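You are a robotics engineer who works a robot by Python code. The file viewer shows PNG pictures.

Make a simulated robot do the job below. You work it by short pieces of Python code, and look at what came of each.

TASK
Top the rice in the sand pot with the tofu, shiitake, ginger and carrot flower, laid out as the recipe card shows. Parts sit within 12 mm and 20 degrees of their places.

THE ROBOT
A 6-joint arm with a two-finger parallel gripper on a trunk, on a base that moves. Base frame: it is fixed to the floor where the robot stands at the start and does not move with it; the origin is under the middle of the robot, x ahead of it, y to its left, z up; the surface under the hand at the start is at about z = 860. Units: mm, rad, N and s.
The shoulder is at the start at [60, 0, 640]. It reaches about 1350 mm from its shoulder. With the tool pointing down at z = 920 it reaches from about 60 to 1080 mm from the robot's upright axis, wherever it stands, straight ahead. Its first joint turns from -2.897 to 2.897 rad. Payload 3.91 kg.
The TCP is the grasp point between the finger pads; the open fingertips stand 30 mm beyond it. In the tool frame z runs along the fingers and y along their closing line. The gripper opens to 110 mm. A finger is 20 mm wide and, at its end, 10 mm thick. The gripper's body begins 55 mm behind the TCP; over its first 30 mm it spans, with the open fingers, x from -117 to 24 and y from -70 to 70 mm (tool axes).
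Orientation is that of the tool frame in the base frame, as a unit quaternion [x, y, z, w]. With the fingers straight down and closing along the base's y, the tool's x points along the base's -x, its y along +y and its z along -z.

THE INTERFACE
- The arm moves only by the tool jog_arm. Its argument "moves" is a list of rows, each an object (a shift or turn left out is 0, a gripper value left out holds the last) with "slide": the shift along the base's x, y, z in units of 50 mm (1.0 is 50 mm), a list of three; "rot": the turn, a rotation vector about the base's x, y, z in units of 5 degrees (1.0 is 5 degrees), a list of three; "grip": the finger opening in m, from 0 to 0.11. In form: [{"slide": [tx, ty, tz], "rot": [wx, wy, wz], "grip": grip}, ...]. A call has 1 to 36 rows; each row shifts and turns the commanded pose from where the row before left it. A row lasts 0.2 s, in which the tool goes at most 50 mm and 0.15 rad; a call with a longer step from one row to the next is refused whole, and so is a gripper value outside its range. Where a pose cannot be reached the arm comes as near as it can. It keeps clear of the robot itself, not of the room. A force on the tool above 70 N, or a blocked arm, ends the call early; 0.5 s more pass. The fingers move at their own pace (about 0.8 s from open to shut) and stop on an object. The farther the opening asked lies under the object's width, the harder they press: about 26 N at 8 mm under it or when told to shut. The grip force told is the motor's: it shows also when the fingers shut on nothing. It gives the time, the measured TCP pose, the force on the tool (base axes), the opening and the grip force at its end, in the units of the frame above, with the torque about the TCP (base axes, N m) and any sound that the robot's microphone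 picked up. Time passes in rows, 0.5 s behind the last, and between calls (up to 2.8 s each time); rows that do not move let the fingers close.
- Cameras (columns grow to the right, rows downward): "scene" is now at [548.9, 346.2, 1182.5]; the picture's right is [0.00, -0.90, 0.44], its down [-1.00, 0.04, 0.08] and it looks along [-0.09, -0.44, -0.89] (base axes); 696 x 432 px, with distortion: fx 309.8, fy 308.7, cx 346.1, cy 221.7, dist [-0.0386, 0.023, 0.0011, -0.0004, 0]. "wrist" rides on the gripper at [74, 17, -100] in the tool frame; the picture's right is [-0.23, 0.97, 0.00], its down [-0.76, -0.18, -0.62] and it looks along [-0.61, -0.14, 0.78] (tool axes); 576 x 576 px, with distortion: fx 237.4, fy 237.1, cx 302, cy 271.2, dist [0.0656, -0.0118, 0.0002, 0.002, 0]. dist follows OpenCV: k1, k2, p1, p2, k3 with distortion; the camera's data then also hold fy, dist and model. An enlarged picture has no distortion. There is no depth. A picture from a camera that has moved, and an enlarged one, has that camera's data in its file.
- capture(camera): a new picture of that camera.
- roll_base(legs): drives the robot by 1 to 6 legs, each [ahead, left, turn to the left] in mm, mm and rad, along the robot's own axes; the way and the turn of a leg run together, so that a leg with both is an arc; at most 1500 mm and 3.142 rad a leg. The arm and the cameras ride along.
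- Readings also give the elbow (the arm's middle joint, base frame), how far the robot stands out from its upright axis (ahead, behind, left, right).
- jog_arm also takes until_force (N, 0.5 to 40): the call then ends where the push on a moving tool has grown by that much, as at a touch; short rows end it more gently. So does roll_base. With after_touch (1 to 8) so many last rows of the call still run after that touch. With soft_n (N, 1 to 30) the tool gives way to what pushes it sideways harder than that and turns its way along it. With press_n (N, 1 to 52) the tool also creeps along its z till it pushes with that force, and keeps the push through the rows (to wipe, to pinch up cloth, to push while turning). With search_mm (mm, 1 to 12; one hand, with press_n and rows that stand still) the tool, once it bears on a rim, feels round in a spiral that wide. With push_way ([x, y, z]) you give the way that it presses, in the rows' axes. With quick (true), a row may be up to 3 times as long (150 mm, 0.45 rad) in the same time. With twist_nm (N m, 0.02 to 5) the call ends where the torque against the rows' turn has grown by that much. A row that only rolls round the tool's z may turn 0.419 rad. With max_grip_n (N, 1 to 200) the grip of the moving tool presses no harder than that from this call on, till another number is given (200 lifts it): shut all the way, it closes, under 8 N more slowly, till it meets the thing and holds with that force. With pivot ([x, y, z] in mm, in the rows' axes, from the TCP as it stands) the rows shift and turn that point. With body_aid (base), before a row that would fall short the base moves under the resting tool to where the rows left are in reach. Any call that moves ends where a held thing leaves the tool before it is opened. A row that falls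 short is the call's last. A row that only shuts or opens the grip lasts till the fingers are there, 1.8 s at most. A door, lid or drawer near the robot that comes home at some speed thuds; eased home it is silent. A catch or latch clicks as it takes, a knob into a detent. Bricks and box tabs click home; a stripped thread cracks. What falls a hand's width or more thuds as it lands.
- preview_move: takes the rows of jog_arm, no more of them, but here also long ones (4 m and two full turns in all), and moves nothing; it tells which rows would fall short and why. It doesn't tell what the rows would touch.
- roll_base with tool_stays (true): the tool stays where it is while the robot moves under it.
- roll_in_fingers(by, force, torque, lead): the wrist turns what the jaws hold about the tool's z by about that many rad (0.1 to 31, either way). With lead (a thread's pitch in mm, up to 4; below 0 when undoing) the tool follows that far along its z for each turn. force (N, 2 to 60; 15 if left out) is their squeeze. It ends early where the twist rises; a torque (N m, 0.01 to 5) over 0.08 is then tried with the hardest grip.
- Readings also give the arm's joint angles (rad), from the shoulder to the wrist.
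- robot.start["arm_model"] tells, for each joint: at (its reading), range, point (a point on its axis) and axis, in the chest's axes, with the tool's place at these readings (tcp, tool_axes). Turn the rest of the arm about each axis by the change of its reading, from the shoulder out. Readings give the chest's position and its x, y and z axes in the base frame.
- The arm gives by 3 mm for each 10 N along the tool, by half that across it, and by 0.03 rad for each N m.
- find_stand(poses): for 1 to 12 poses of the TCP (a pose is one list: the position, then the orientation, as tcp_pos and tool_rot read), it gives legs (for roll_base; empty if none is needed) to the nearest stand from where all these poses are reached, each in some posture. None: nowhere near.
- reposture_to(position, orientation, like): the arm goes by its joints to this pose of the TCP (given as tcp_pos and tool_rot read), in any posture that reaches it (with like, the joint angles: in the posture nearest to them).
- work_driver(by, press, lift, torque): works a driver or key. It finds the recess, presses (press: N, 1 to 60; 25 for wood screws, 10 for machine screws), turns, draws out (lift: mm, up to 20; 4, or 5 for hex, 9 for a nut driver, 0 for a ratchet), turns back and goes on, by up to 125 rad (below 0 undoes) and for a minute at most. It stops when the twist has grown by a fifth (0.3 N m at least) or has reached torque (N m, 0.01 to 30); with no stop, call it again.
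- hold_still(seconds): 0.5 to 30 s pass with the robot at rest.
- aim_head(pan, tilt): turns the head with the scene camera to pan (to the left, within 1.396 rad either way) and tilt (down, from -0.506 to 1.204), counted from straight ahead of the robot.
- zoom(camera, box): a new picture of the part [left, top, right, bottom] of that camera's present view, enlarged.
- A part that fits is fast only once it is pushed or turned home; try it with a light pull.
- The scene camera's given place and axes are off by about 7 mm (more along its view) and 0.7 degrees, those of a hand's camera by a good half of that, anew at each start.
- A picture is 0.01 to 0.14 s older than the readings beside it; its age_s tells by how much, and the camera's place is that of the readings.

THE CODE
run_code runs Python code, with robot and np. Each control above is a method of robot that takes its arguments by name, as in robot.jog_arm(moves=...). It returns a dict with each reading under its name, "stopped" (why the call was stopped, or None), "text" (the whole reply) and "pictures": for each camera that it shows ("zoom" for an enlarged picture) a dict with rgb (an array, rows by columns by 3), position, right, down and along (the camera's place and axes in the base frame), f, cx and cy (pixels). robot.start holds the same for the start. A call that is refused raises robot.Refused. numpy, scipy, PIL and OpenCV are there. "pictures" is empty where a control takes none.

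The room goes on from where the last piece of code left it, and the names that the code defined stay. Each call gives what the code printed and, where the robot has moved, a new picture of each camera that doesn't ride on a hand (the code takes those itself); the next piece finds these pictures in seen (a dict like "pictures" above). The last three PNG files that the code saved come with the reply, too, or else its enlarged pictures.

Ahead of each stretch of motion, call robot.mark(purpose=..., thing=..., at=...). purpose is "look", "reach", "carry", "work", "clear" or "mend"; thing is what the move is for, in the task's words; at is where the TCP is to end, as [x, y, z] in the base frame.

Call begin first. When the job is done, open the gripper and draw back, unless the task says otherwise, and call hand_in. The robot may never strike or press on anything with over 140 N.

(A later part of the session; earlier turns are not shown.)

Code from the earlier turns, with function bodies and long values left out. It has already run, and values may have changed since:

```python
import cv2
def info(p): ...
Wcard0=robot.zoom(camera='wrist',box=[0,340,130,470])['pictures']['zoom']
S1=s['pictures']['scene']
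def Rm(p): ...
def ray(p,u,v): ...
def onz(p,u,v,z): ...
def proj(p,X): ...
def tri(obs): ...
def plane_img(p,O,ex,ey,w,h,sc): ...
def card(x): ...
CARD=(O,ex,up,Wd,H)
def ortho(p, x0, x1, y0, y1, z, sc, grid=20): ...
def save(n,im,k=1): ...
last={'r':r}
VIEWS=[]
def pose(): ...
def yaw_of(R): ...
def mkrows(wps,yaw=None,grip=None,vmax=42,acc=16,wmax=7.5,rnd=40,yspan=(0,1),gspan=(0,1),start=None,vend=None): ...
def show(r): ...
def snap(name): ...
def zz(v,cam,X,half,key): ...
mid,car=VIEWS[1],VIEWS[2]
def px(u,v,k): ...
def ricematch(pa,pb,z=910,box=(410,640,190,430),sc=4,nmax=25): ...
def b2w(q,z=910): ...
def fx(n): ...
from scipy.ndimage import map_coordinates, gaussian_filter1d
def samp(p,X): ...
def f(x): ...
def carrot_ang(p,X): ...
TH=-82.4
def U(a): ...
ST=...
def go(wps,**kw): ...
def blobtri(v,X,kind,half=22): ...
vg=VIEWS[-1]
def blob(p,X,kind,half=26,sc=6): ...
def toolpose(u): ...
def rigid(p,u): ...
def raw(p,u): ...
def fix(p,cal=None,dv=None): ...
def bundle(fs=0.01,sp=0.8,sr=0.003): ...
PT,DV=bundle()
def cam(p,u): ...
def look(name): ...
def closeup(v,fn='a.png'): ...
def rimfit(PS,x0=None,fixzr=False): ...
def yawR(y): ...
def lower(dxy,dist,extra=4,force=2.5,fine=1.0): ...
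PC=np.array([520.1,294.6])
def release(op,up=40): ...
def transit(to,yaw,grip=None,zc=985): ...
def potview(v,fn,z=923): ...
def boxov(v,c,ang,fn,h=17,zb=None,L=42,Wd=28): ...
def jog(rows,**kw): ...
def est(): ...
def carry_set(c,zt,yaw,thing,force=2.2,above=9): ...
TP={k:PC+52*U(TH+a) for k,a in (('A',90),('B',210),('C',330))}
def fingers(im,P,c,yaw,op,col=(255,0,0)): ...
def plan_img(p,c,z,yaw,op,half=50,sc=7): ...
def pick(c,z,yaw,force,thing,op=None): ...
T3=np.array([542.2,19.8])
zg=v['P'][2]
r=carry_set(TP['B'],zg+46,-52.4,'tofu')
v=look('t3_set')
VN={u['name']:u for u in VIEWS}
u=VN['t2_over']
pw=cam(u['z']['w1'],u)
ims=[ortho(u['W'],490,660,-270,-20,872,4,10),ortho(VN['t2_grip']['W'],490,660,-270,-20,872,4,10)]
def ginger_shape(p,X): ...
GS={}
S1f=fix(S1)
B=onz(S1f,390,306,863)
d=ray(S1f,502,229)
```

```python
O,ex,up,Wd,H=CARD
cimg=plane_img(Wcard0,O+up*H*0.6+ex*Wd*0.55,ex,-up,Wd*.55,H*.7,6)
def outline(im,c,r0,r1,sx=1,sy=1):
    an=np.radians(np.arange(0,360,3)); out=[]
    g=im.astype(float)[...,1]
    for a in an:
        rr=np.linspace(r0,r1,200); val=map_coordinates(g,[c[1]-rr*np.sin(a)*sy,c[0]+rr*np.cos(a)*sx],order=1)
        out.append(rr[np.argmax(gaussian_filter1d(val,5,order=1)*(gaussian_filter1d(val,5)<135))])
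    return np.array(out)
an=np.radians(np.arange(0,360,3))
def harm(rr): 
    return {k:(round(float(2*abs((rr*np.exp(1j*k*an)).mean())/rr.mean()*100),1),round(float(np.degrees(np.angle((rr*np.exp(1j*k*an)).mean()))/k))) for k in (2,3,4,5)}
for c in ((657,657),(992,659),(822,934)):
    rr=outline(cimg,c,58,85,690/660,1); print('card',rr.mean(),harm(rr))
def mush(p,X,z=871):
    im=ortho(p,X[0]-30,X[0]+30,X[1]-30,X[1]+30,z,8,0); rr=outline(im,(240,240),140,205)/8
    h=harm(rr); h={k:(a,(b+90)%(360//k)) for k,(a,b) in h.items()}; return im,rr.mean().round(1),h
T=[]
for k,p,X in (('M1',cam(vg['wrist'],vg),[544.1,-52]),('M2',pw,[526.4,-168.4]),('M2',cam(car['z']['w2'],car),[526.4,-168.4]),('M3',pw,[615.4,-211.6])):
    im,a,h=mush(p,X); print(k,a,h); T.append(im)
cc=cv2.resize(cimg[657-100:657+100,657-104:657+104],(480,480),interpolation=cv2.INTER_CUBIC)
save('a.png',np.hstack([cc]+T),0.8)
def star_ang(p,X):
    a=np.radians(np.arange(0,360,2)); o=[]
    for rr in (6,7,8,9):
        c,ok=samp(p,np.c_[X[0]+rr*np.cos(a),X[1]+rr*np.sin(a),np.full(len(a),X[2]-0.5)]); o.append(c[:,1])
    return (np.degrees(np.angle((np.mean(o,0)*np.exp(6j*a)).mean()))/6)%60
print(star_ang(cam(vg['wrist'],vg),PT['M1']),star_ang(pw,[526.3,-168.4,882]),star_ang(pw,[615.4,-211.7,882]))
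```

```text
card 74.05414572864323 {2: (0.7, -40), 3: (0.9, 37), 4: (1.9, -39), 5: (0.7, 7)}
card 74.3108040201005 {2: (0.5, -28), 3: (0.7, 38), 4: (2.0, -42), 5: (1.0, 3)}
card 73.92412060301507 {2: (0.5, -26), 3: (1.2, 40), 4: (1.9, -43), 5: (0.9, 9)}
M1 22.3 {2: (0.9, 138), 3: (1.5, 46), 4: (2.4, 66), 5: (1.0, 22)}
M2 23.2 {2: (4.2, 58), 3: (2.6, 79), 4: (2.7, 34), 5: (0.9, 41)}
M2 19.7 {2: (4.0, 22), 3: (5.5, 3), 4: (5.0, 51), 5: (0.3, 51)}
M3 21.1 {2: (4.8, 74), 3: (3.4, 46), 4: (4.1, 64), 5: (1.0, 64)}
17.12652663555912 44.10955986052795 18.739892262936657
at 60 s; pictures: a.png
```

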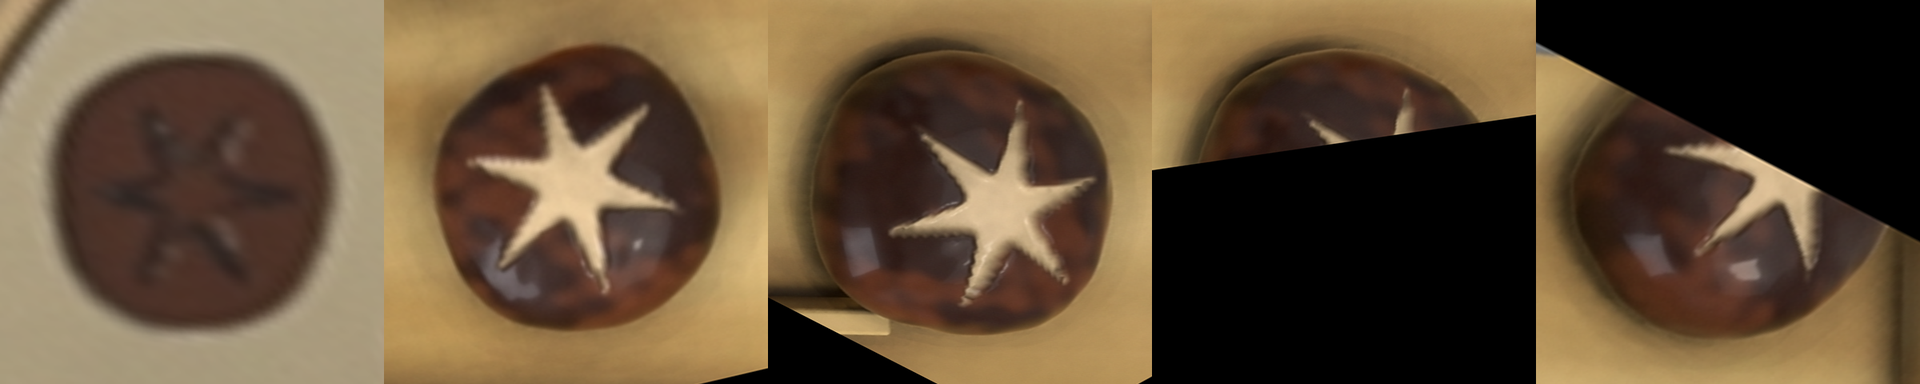

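```python
print(r['stands out'],r['tcp_pos'])
release(40)
v=look('t3_done'); potview(v,'a.png',z=930)
M2=np.array([526.4,-168.4]); y2=-39
robot.mark(purpose='reach',thing='shiitake',at=[M2[0],M2[1],898.])
r=transit([M2[0],M2[1],942],y2,grip=52); print(r['stands out'])
v=look('m2_over')
def mlook(v,X,yaw,op,fn):
    z=cam(zz(v,'wrist',[X[0],X[1],875],80,'tW'),v); v['tW']=z
    Y,_=blob(z,[X[0],X[1],882],'star'); im,a,h=mush(z,Y); print(Y.round(1),'star',round(star_ang(z,Y),1),a,h)
    zs=cam(zz(v,'scene',[X[0],X[1],875],110,'tS'),v)
    save(fn,np.hstack([plan_img(z,Y,871,yaw,op),plan_img(zs,Y,871,yaw,op)])); return Y
Y=mlook(v,M2,y2,52,'b.png'); save('c.png',v['wrist']['rgb'],1.5)
```

```text
[583.0, 305.0, 431.0, 305.0] [488.7, 336.8, 950.4]
t 62.2 tcp [488.2, 336.4, 991.3] yaw -52.5 [0.442, 0.897, -0.003, 0.0] F [0.2, -0.3, 0.2] open 39.7 gf 0.2 stop None J [-0.668, -0.087, 0.0, 1.808, -0.003, 1.424, 1.585]
   err [-3.  -0.2  1.2] rot err [-0.31  0.15 -0.06]
t 65.8 tcp [526.4, -170.0, 942.0] yaw -39.4 [0.337, 0.941, -0.003, -0.001] F [0.1, -0.6, -0.1] open 51.8 gf 0.0 stop None J [0.349, -0.161, 0.0, 1.969, -0.007, 1.333, 0.342]
   err [-2.4 -2.   0.3] rot err [-0.29  0.22 -0.41]
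[633.0, 305.0, 305.0, 305.0]
[ 525.2 -168.1  882. ] star 41.4 22.4 {2: (2.0, 123), 3: (1.5, 70), 4: (2.4, 34), 5: (0.7, 21)}
at 66 s; pictures: scene, a.png, b.png, c.png
```

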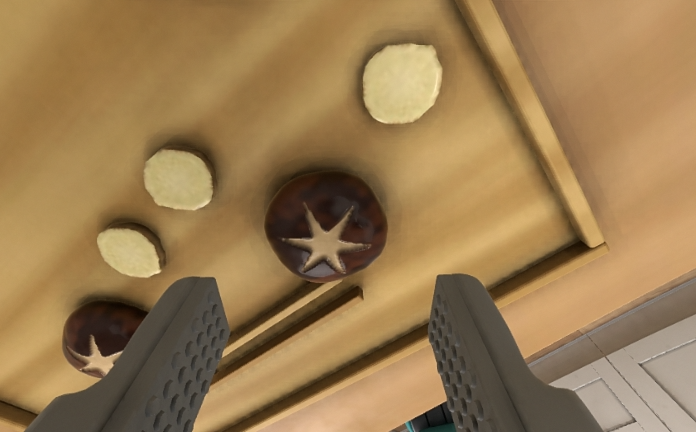

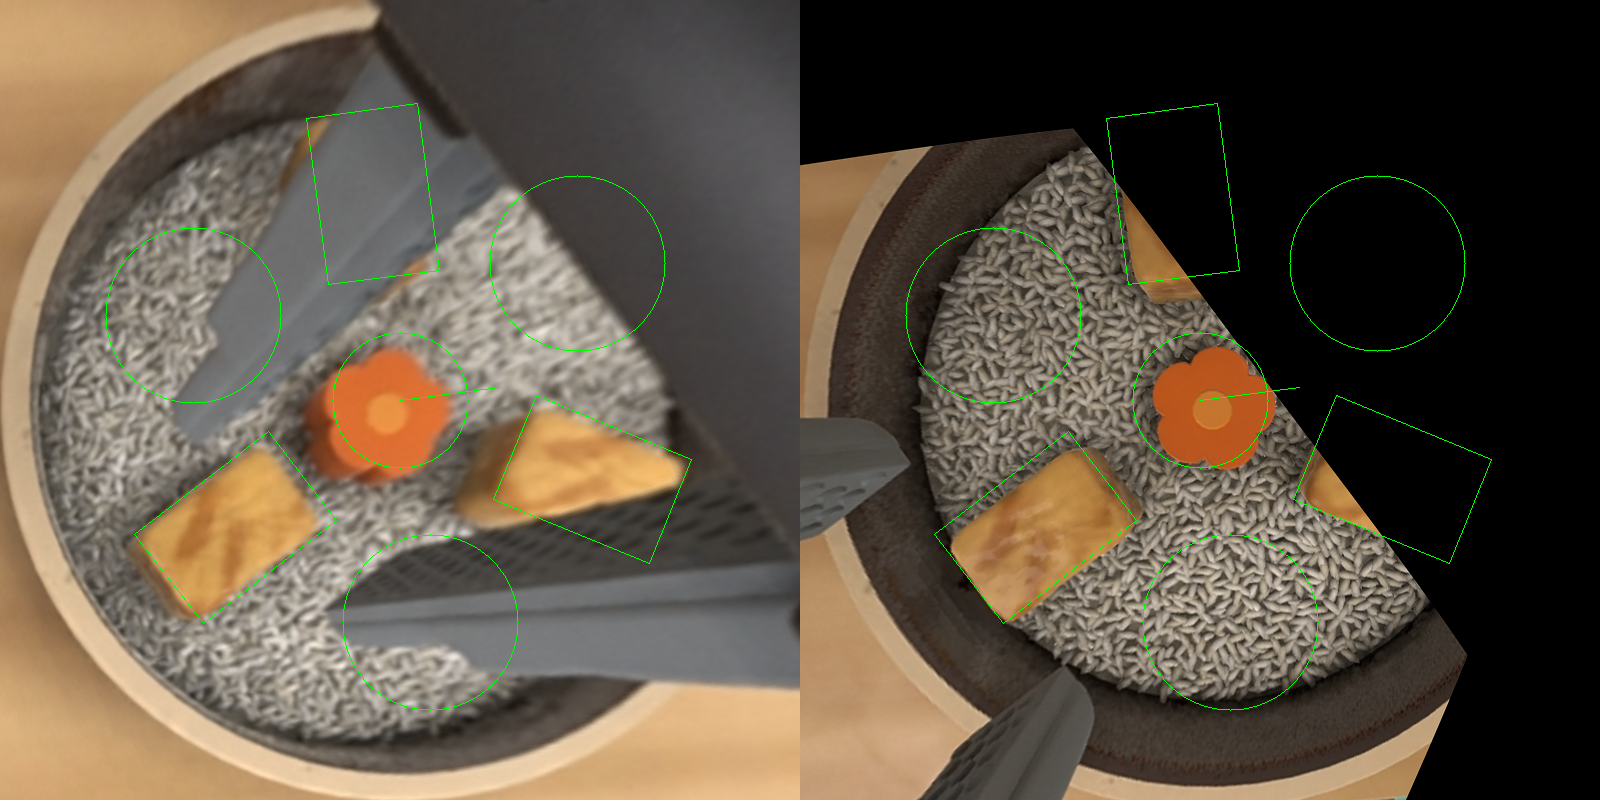

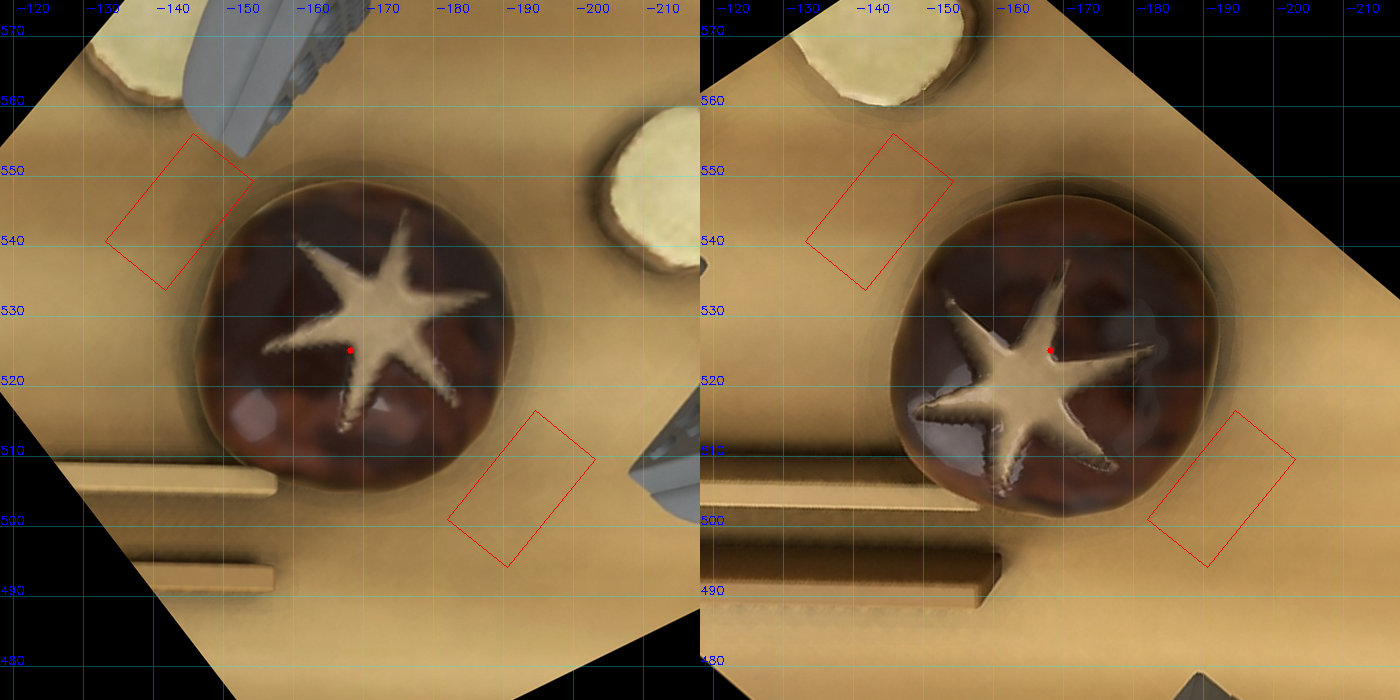

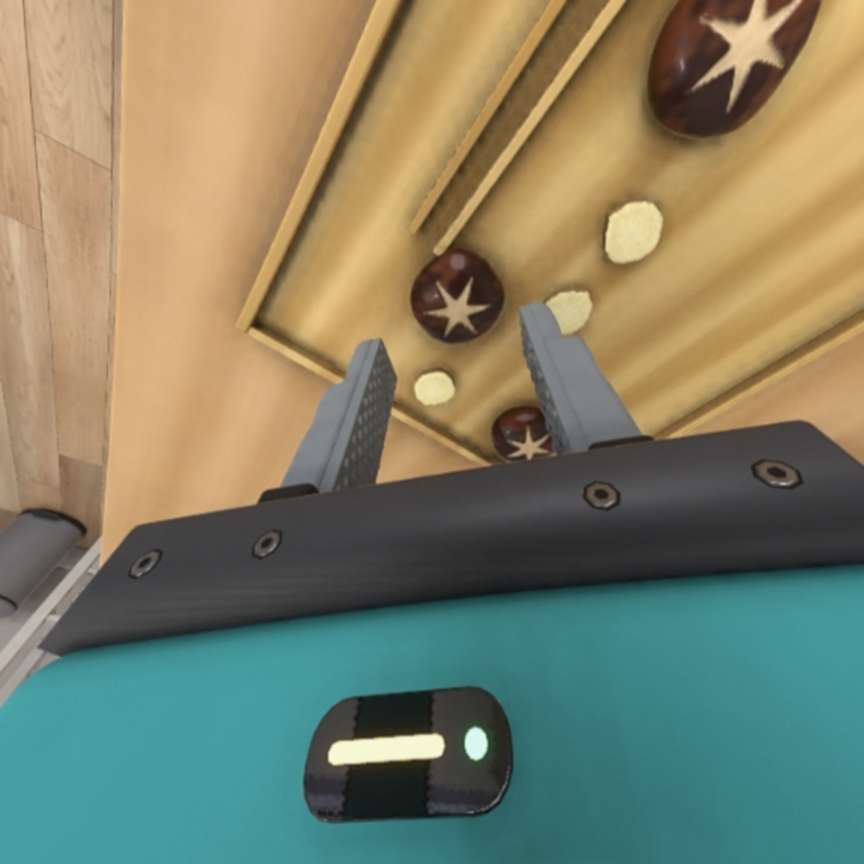

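```python
M2=np.array([526.3,-168.7])
r=pick(M2,898.3,-39,4,'shiitake',op=55)
v=look('m2_grip'); closeup(v,'a.png'); zg=v['P'][2]
Y=mlook(v,M2,-39,r['opening'],'b.png'); print(v['P'])
```

```text
t 67.1 tcp [526.4, -170.5, 899.2] yaw -38.9 [0.333, 0.943, -0.003, -0.001] F [0.3, 0.2, -0.1] open 54.3 gf 0.0 stop None J [0.349, -0.145, 0.0, 2.035, -0.007, 1.251, 0.333]
   err [-2.3 -2.4  1.1] rot err [-0.29  0.22  0.1 ]
t 68.3 tcp [526.0, -170.5, 899.5] yaw -38.9 [0.333, 0.943, -0.004, 0.001] F [0.4, -0.1, -0.1] open 42.6 gf 3.0 stop None J [0.347, -0.147, 0.0, 2.037, -0.009, 1.248, 0.335]
   err [-2.7 -2.4  1.4] rot err [-0.47  0.04  0.1 ]
Traceback (most recent call last):
  File "code33", line 4, in <module>
    Y=mlook(v,M2,-39,r['opening'],'b.png'); print(v['P'])
  File "code32", line 10, in mlook
    Y,_=blob(z,[X[0],X[1],882],'star'); im,a,h=mush(z,Y); print(Y.round(1),'star',round(star_ang(z,Y),1),a,h)
                                               ~~~~^^^^^
  File "code31", line 16, in mush
    im=ortho(p,X[0]-30,X[0]+30,X[1]-30,X[1]+30,z,8,0); rr=outline(im,(240,240),140,205)/8
               ~^^^
TypeError: 'NoneType' object is not subscriptable
at 68 s; pictures: scene, a.png
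```

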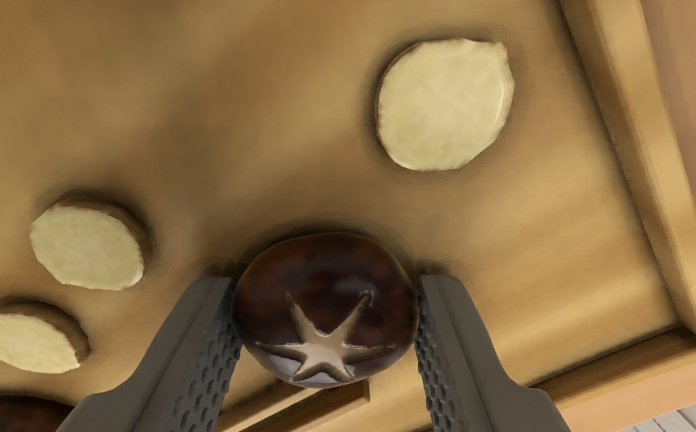

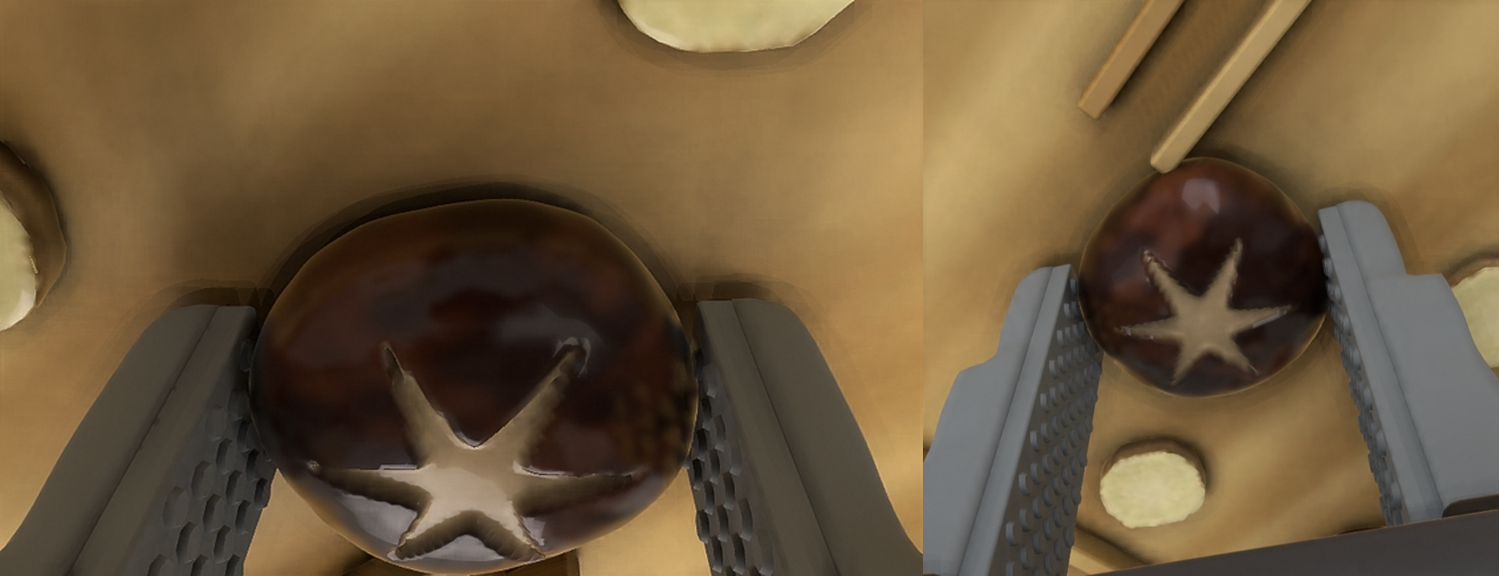

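```python
SP={k:PC+56*U(TH+a) for k,a in (('a',30),('b',150),('c',270))}; print(SP)
def star_find(p,X):
    best=None; a=np.radians(np.arange(0,360,4))
    for dx in np.arange(-5,5.1,.5):
        for dy in np.arange(-5,5.1,.5):
            R_=np.array([5,6.5,8,9.5])[:,None]
            c,ok=samp(p,np.c_[(X[0]+dx+R_*np.cos(a)).ravel(),(X[1]+dy+R_*np.sin(a)).ravel(),(X[2]-0.012*R_**2+0*a).ravel()])
            F=(c[:,1].reshape(4,-1).mean(0)*np.exp(6j*a)).mean()
            if best is None or abs(F)>best[0]: best=(abs(F),np.array([X[0]+dx,X[1]+dy]),(np.degrees(np.angle(F))/6)%60)
    return best[1].round(1),round(best[2],1)
print(star_find(v['cW'],[526.3,-168.7,882]),v['P'])
def carry_over(c,z,yaw,thing,zt):
    robot.mark(purpose='carry',thing=thing,at=[float(c[0]),float(c[1]),float(zt)])
    p,_=est()
    return go([[p[0],p[1],985],[c[0],c[1],max(995,z+25)],[c[0],c[1],z]],yaw=yaw,yspan=(.08,.85))
r=carry_over(SP['b'],zg+46+24,74,'shiitake',zg+46)
v=look('m2_over2'); closeup(v,'a.png'); potview(v,'b.png',z=930)
print(star_find(v['cW'],np.r_[v['P'][:2],882+v['P'][2]-zg]),v['P'])
```

```text
{'a': array([554.26812918, 250.23177997]), 'b': array([541.43994108, 346.37457788]), 'c': array([464.59192975, 287.19364215])}
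(array([ 526.3, -171.7]), np.float64(46.6)) [ 525.61227807 -170.8964625   899.47764155]
t 74.3 tcp [539.4, 347.6, 969.9] yaw 73.9 [-0.601, 0.799, -0.001, 0.003] F [-0.5, -0.5, 0.2] open 42.6 gf 2.5 stop None J [-0.627, -0.009, 0.0, 1.765, -0.002, 1.375, -0.661]
   err [-4.5  0.5  0.9] rot err [ 0.12 -0.34 -0.1 ]
(array([540.6, 347.5]), np.float64(38.7)) [540.0652242  346.98282058 970.39431781]
at 74 s; pictures: scene, a.png, b.png
```

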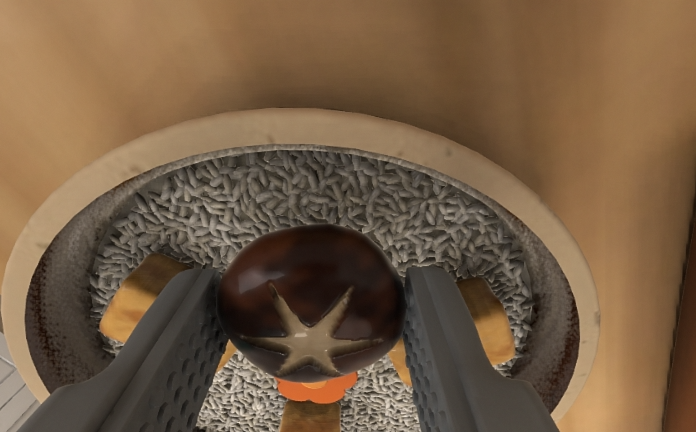

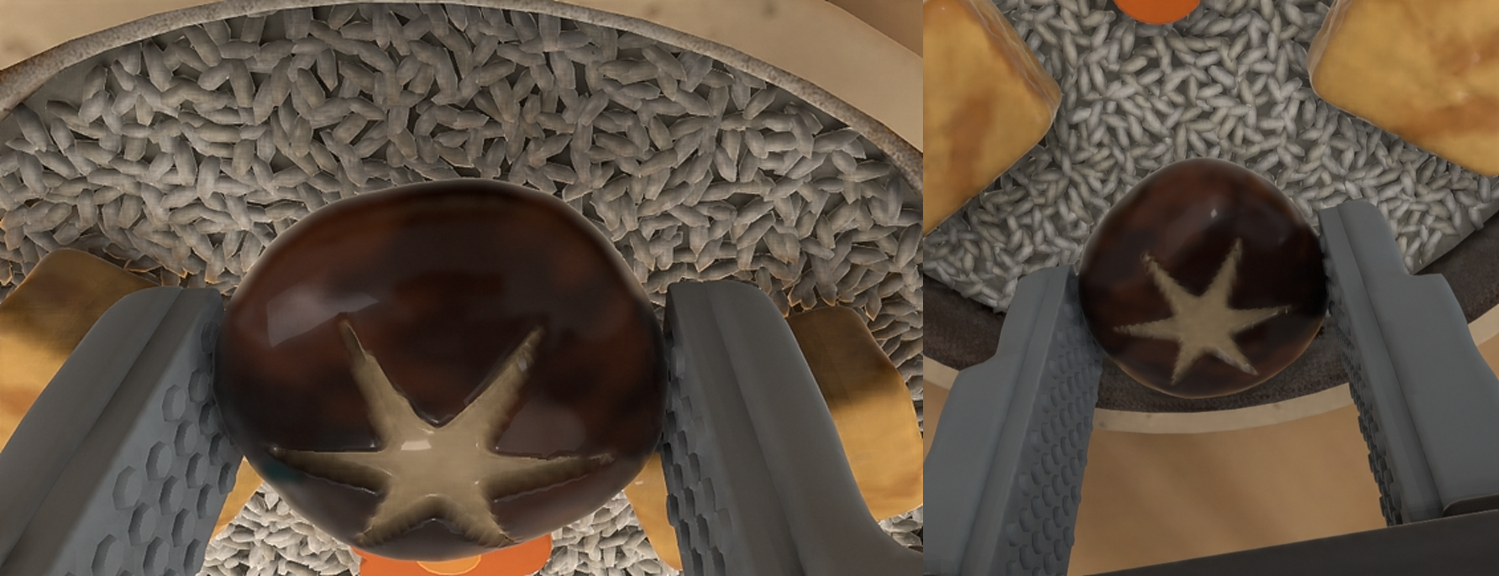

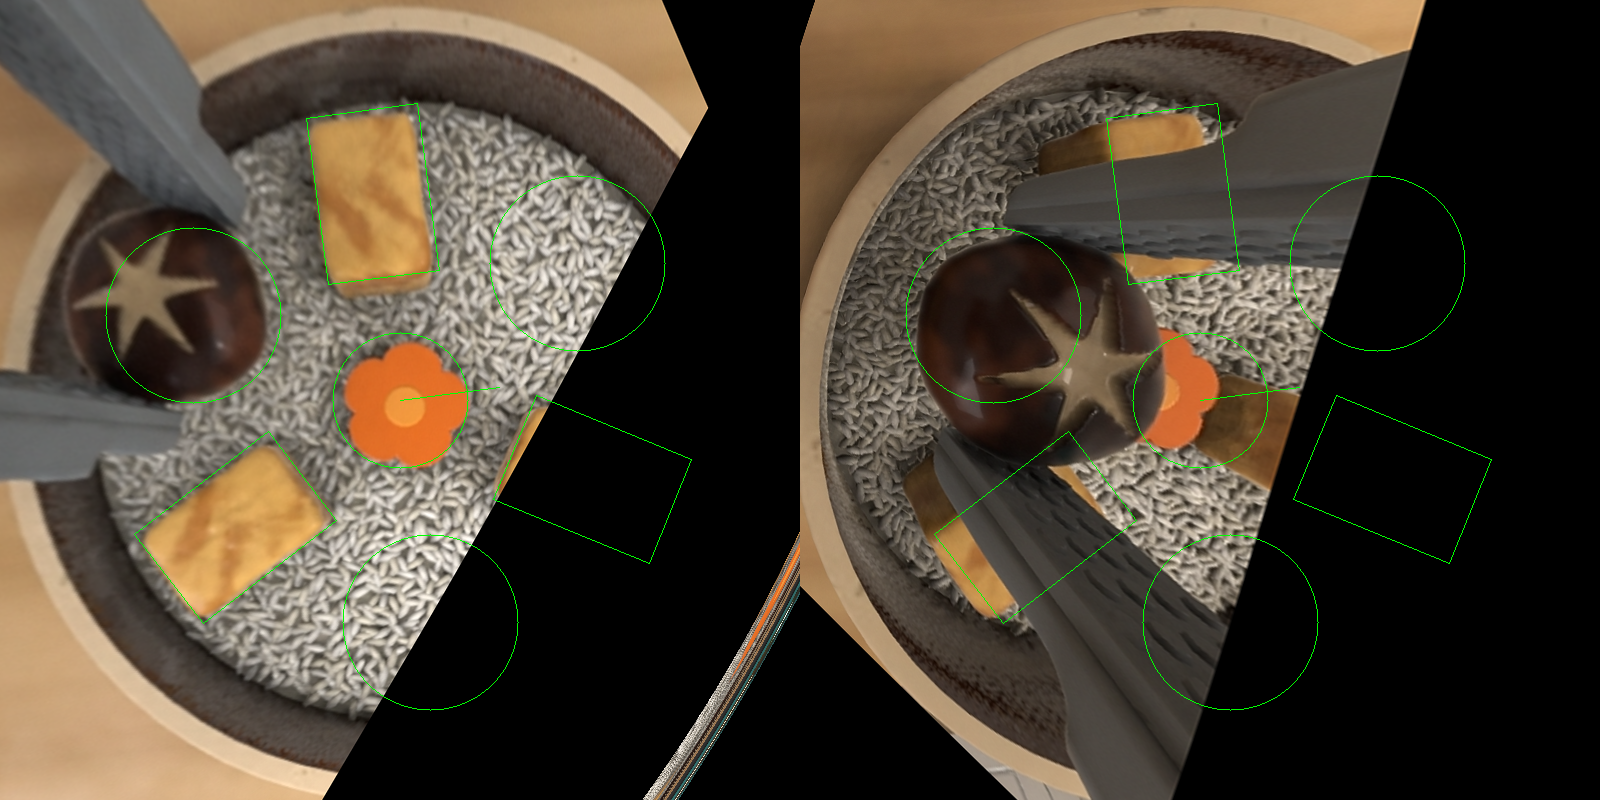

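```python
r=lower(SP['b']-np.array([540.4,347.3]),v['P'][2]-(zg+46),extra=4,force=2.0)
assert r['stopped'] and abs(r['tcp_pos'][2]-(zg+46))<2.5
release(52)
v=look('m2_done'); potview(v,'a.png',z=925)
M3=np.array([615.4,-211.5]); y3=105
print(robot.preview_move(moves=mkrows([[M3[0],M3[1],978],[M3[0],M3[1],945]],start=est(),yaw=y3))['text'])
```

```text
t 76.8 tcp [541.7, 345.1, 944.9] yaw 73.9 [-0.601, 0.799, -0.001, 0.002] F [-0.1, 1.1, 1.8] open 42.6 gf 3.0 stop stopped in row 10: the force on the tool changed by as much as was asked; the commanded pose now lies on the row's line, as far along as the tool got J [-0.623, -0.002, 0.0, 1.805, -0.002, 1.33, -0.665]
   err [-3.2 -1.   0.3] rot err [ 0.05 -0.25 -0.1 ]
t 78.6 tcp [543.1, 344.0, 985.0] yaw 73.9 [-0.601, 0.799, -0.001, 0.002] F [-0.9, 0.1, -0.3] open 51.3 gf 0.0 stop None J [-0.621, -0.009, 0.0, 1.738, -0.002, 1.405, -0.668]
   err [-1.8 -2.1  0.4] rot err [ 0.05 -0.25 -0.1 ]
every row is in reach
at 79 s; pictures: scene, a.png
```

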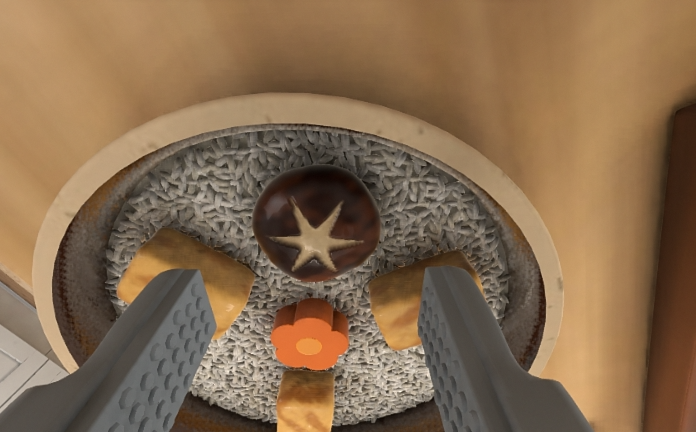

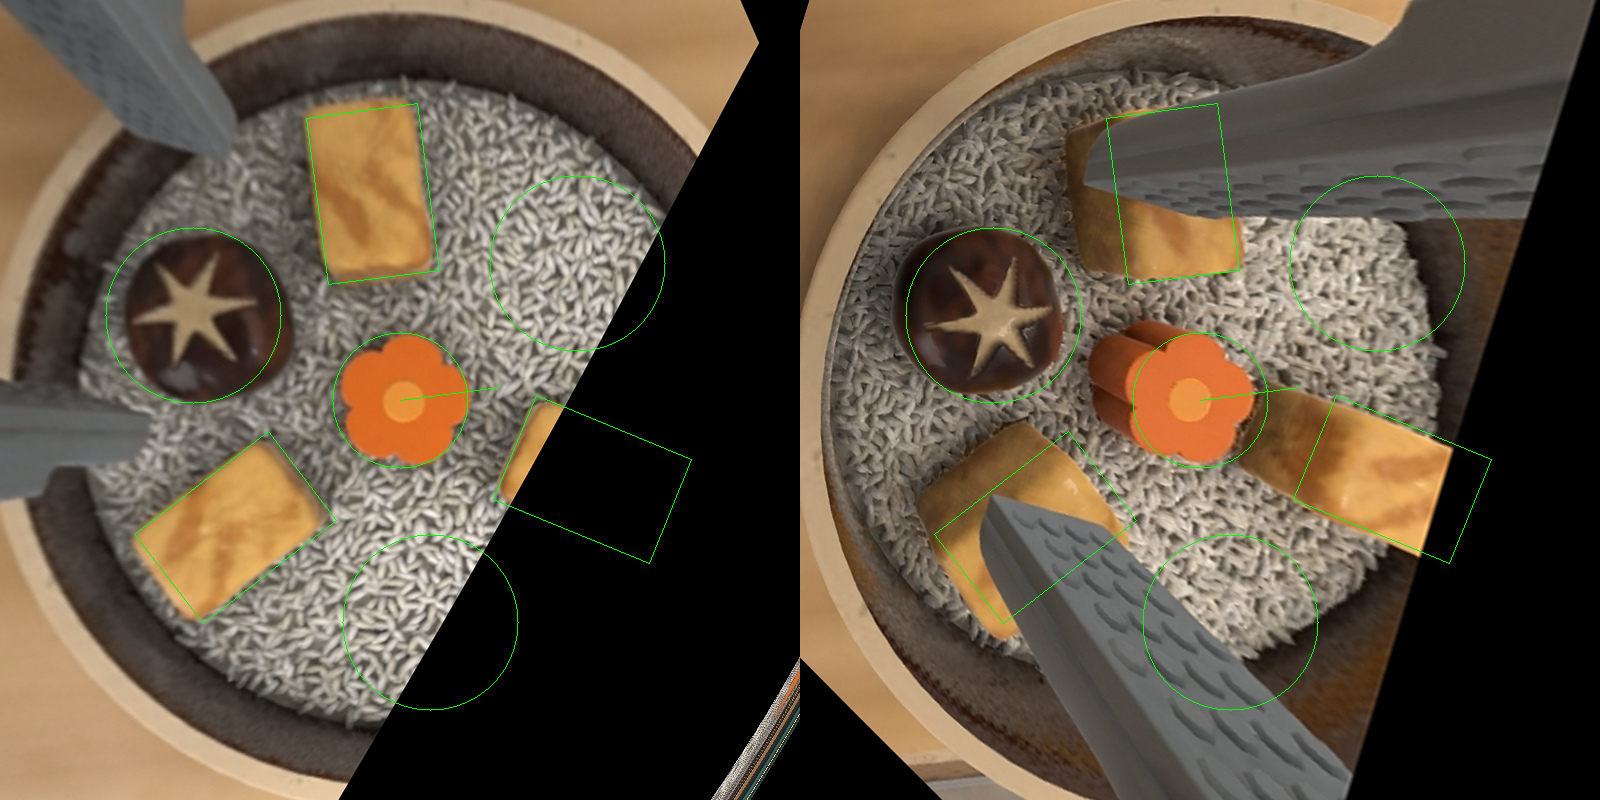

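```python
robot.mark(purpose='reach',thing='shiitake',at=[M3[0],M3[1],898.])
r=transit([M3[0],M3[1],942],y3,grip=55); print(r['stands out'])
v=look('m3_over')
def mlook(v,X,yaw,op,fn):
    z=cam(zz(v,'wrist',[X[0],X[1],875],80,'tW'),v); v['tW']=z
    Y,sa=star_find(z,[X[0],X[1],882]); im,a,h=mush(z,Y); print(Y,'star',sa,a,h)
    zs=cam(zz(v,'scene',[X[0],X[1],875],110,'tS'),v)
    save(fn,np.hstack([plan_img(z,X,871,yaw,op),plan_img(zs,X,871,yaw,op)])); return Y
Y=mlook(v,M3,y3,55,'b.png'); save('c.png',v['wrist']['rgb'],1.5)
```

```text
t 83.1 tcp [617.7, -210.9, 940.5] yaw 104.9 [0.793, -0.61, -0.001, -0.003] F [-1.0, 0.6, 0.0] open 54.7 gf 0.0 stop None J [0.363, 0.005, 0.0, 1.803, 0.003, 1.33, -2.194]
   err [-0.4 -0.6 -1. ] rot err [ 0.34 -0.12 -0.14]
[677.0, 305.0, 305.0, 312.0]
[ 615.9 -210.5] star 16.1 22.5 {2: (1.9, 86), 3: (1.2, 103), 4: (2.2, 4), 5: (0.9, 23)}
at 83 s; pictures: scene, b.png, c.png
```

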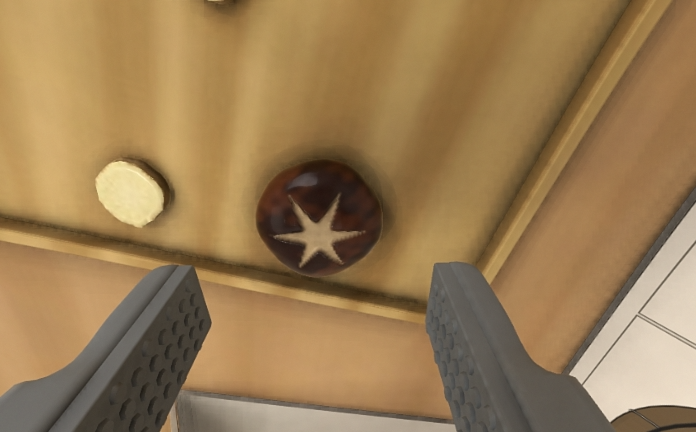

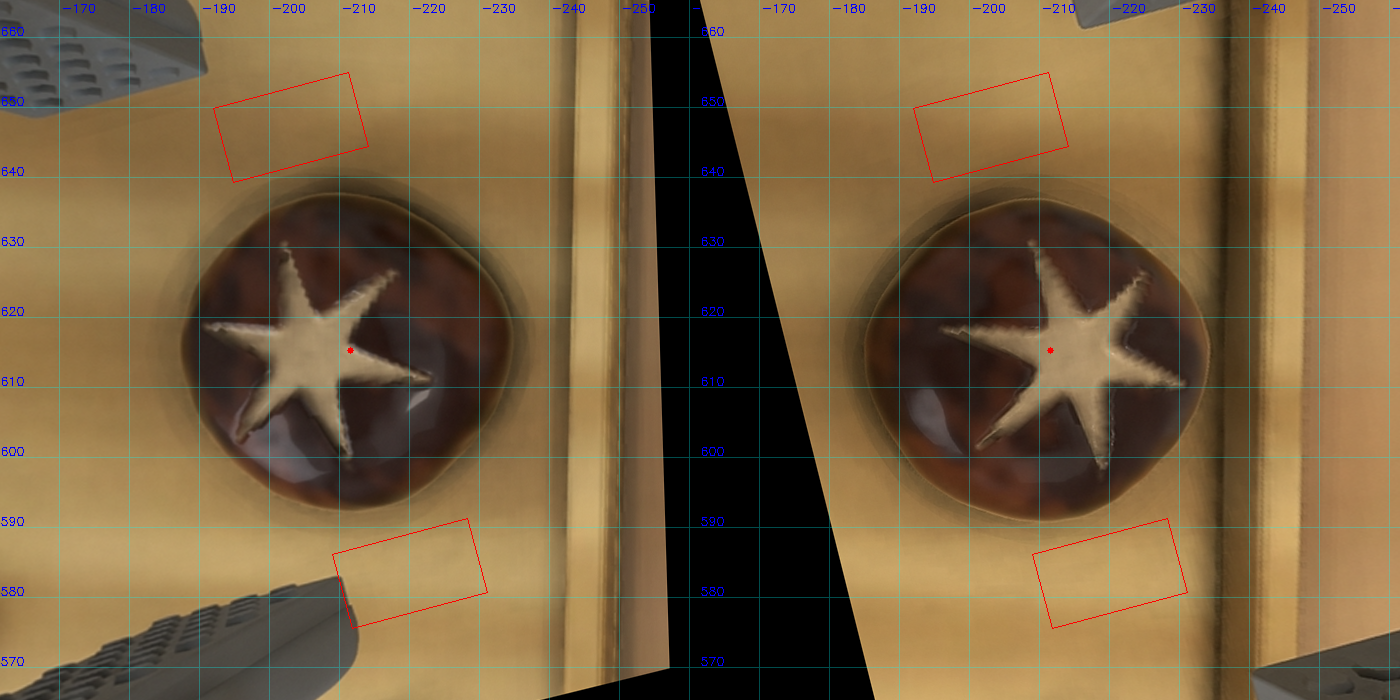

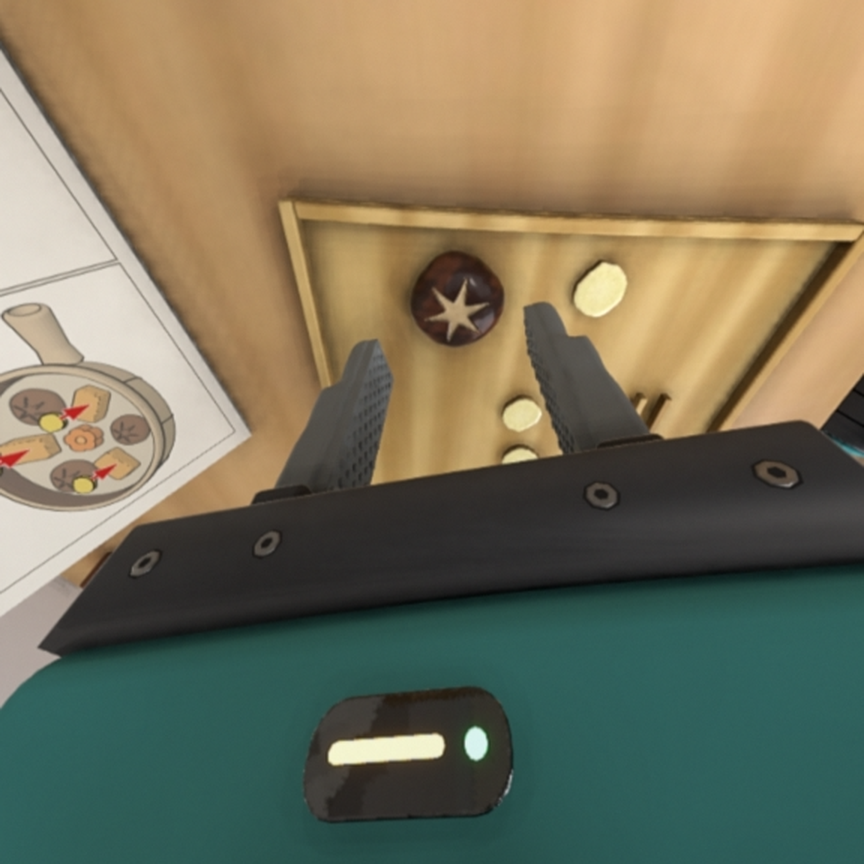

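```python
M3=np.array([615.2,-211.0]); y3=63
save('b.png',plan_img(v['tW'],M3,873,y3,52))
last['thing']='shiitake'
robot.mark(purpose='reach',thing='shiitake',at=[M3[0],M3[1],898.5])
ST['err']=ST['err'][-3:]
r=jog(mkrows([[M3[0],M3[1],920],[M3[0],M3[1],898.6]],start=est(),yaw=y3,grip=52,vmax=12,acc=7,yspan=(0,.6),wmax=8))
assert not r['stopped'] and np.linalg.norm(r['ft_force'])<3
r=jog([{'grip':0.0}],max_grip_n=4.5)
v=look('m3_grip'); closeup(v,'a.png'); zg=v['P'][2]
print(star_find(v['cW'],np.r_[M3,882]),v['P'])
```

```text
t 85.9 tcp [615.9, -211.8, 899.8] yaw 62.9 [-0.522, 0.853, 0.002, 0.003] F [-0.9, 0.7, 0.0] open 52.8 gf 0.1 stop None J [0.367, 0.019, 0.0, 1.866, 0.007, 1.255, -1.47]
   err [-1.5 -1.5  1.3] rot err [ 0.38 -0.17 -0.07]
t 87.0 tcp [616.0, -212.2, 900.0] yaw 63.1 [-0.523, 0.852, -0.001, -0.001] F [0.9, -0.1, -0.5] open 41.6 gf 5.0 stop None J [0.363, 0.017, 0.0, 1.866, -0.002, 1.253, -1.464]
   err [-1.4 -1.9  1.5] rot err [-0.16  0.04  0.09]
(array([ 617.2, -211.5]), np.float64(16.8)) [ 616.49856287 -212.13786216  899.81022872]
at 87 s; pictures: scene, b.png, a.png
```

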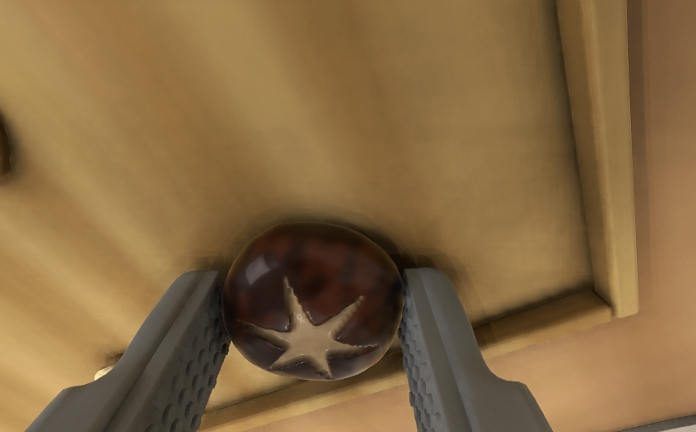

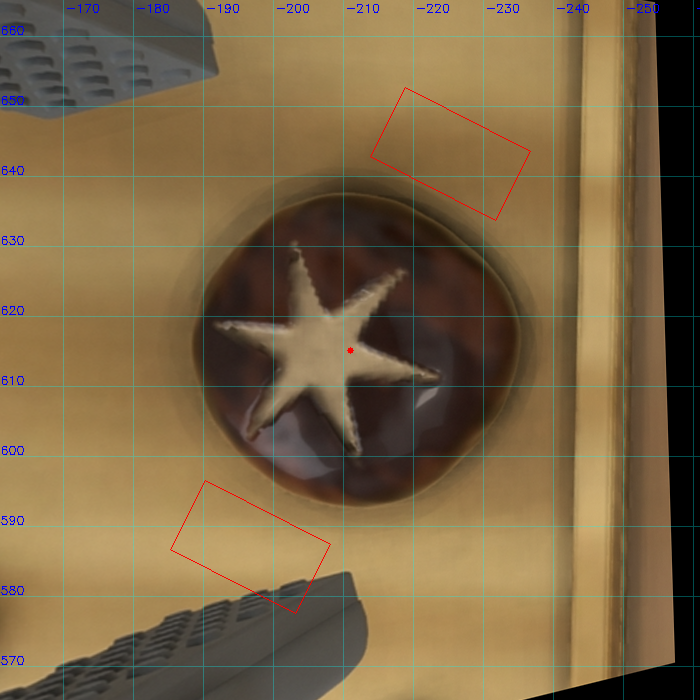

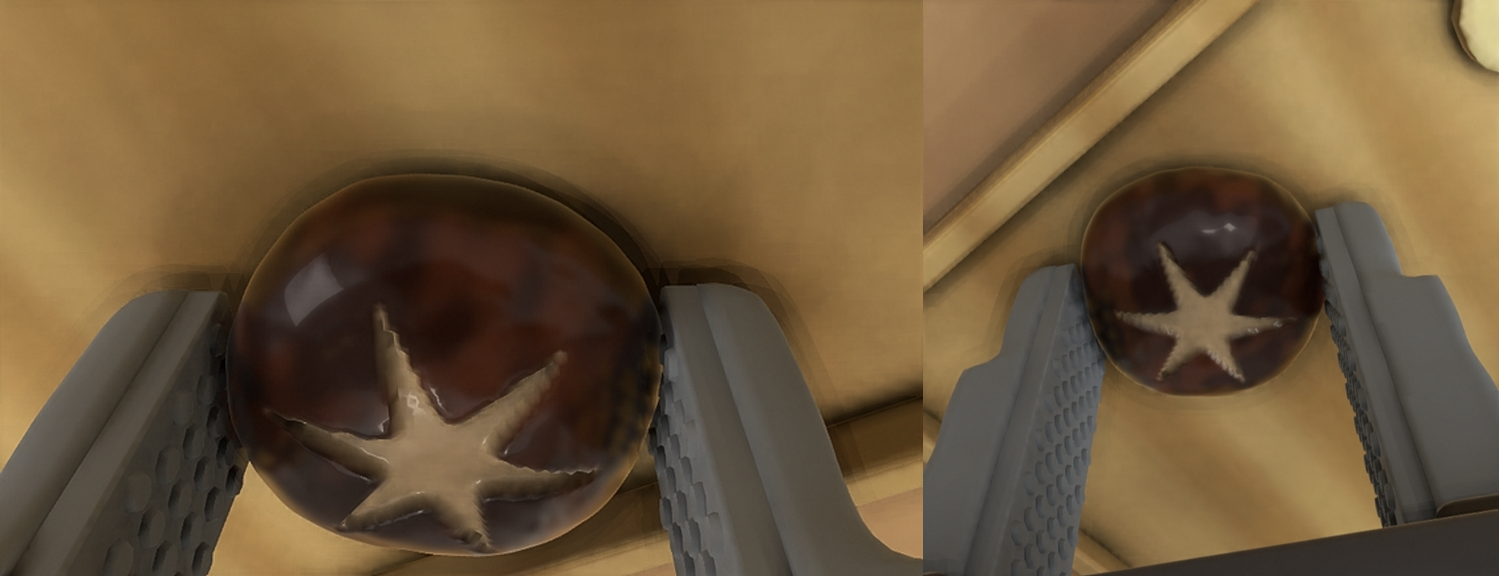

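```python
r=carry_over(SP['c'],zg+46+24,17,'shiitake',zg+46)
v=look('m3_over2'); closeup(v,'a.png')
Y,sa=star_find(v['cW'],np.r_[v['P'][:2],882+v['P'][2]-zg]); print(Y,sa,v['P'])
def potplan(v,c,yaw,op,fn,z=929):
    ims=[]
    for p in (v['W'],VN['t3_done']['W'],VN['m2_done']['W']): ims.append(plan_img(p,c,z,yaw,op,half=60,sc=5))
    save(fn,np.hstack(ims))
VN={u['name']:u for u in VIEWS}
potplan(v,SP['c'],17,50,'b.png')
```

```text
t 91.7 tcp [464.5, 287.3, 968.1] yaw 17.0 [-0.148, 0.989, 0.0, -0.001] F [0.0, 0.1, -0.1] open 41.6 gf 4.8 stop None J [-0.618, -0.166, 0.0, 1.922, 0.0, 1.384, 0.321]
   err [-2.2 -0.8 -1.3] rot err [-0.02  0.11  0.02]
[466.1 287.3] 31.1 [465.0972297  287.33575606 969.86708756]
at 92 s; pictures: scene, a.png, b.png
```

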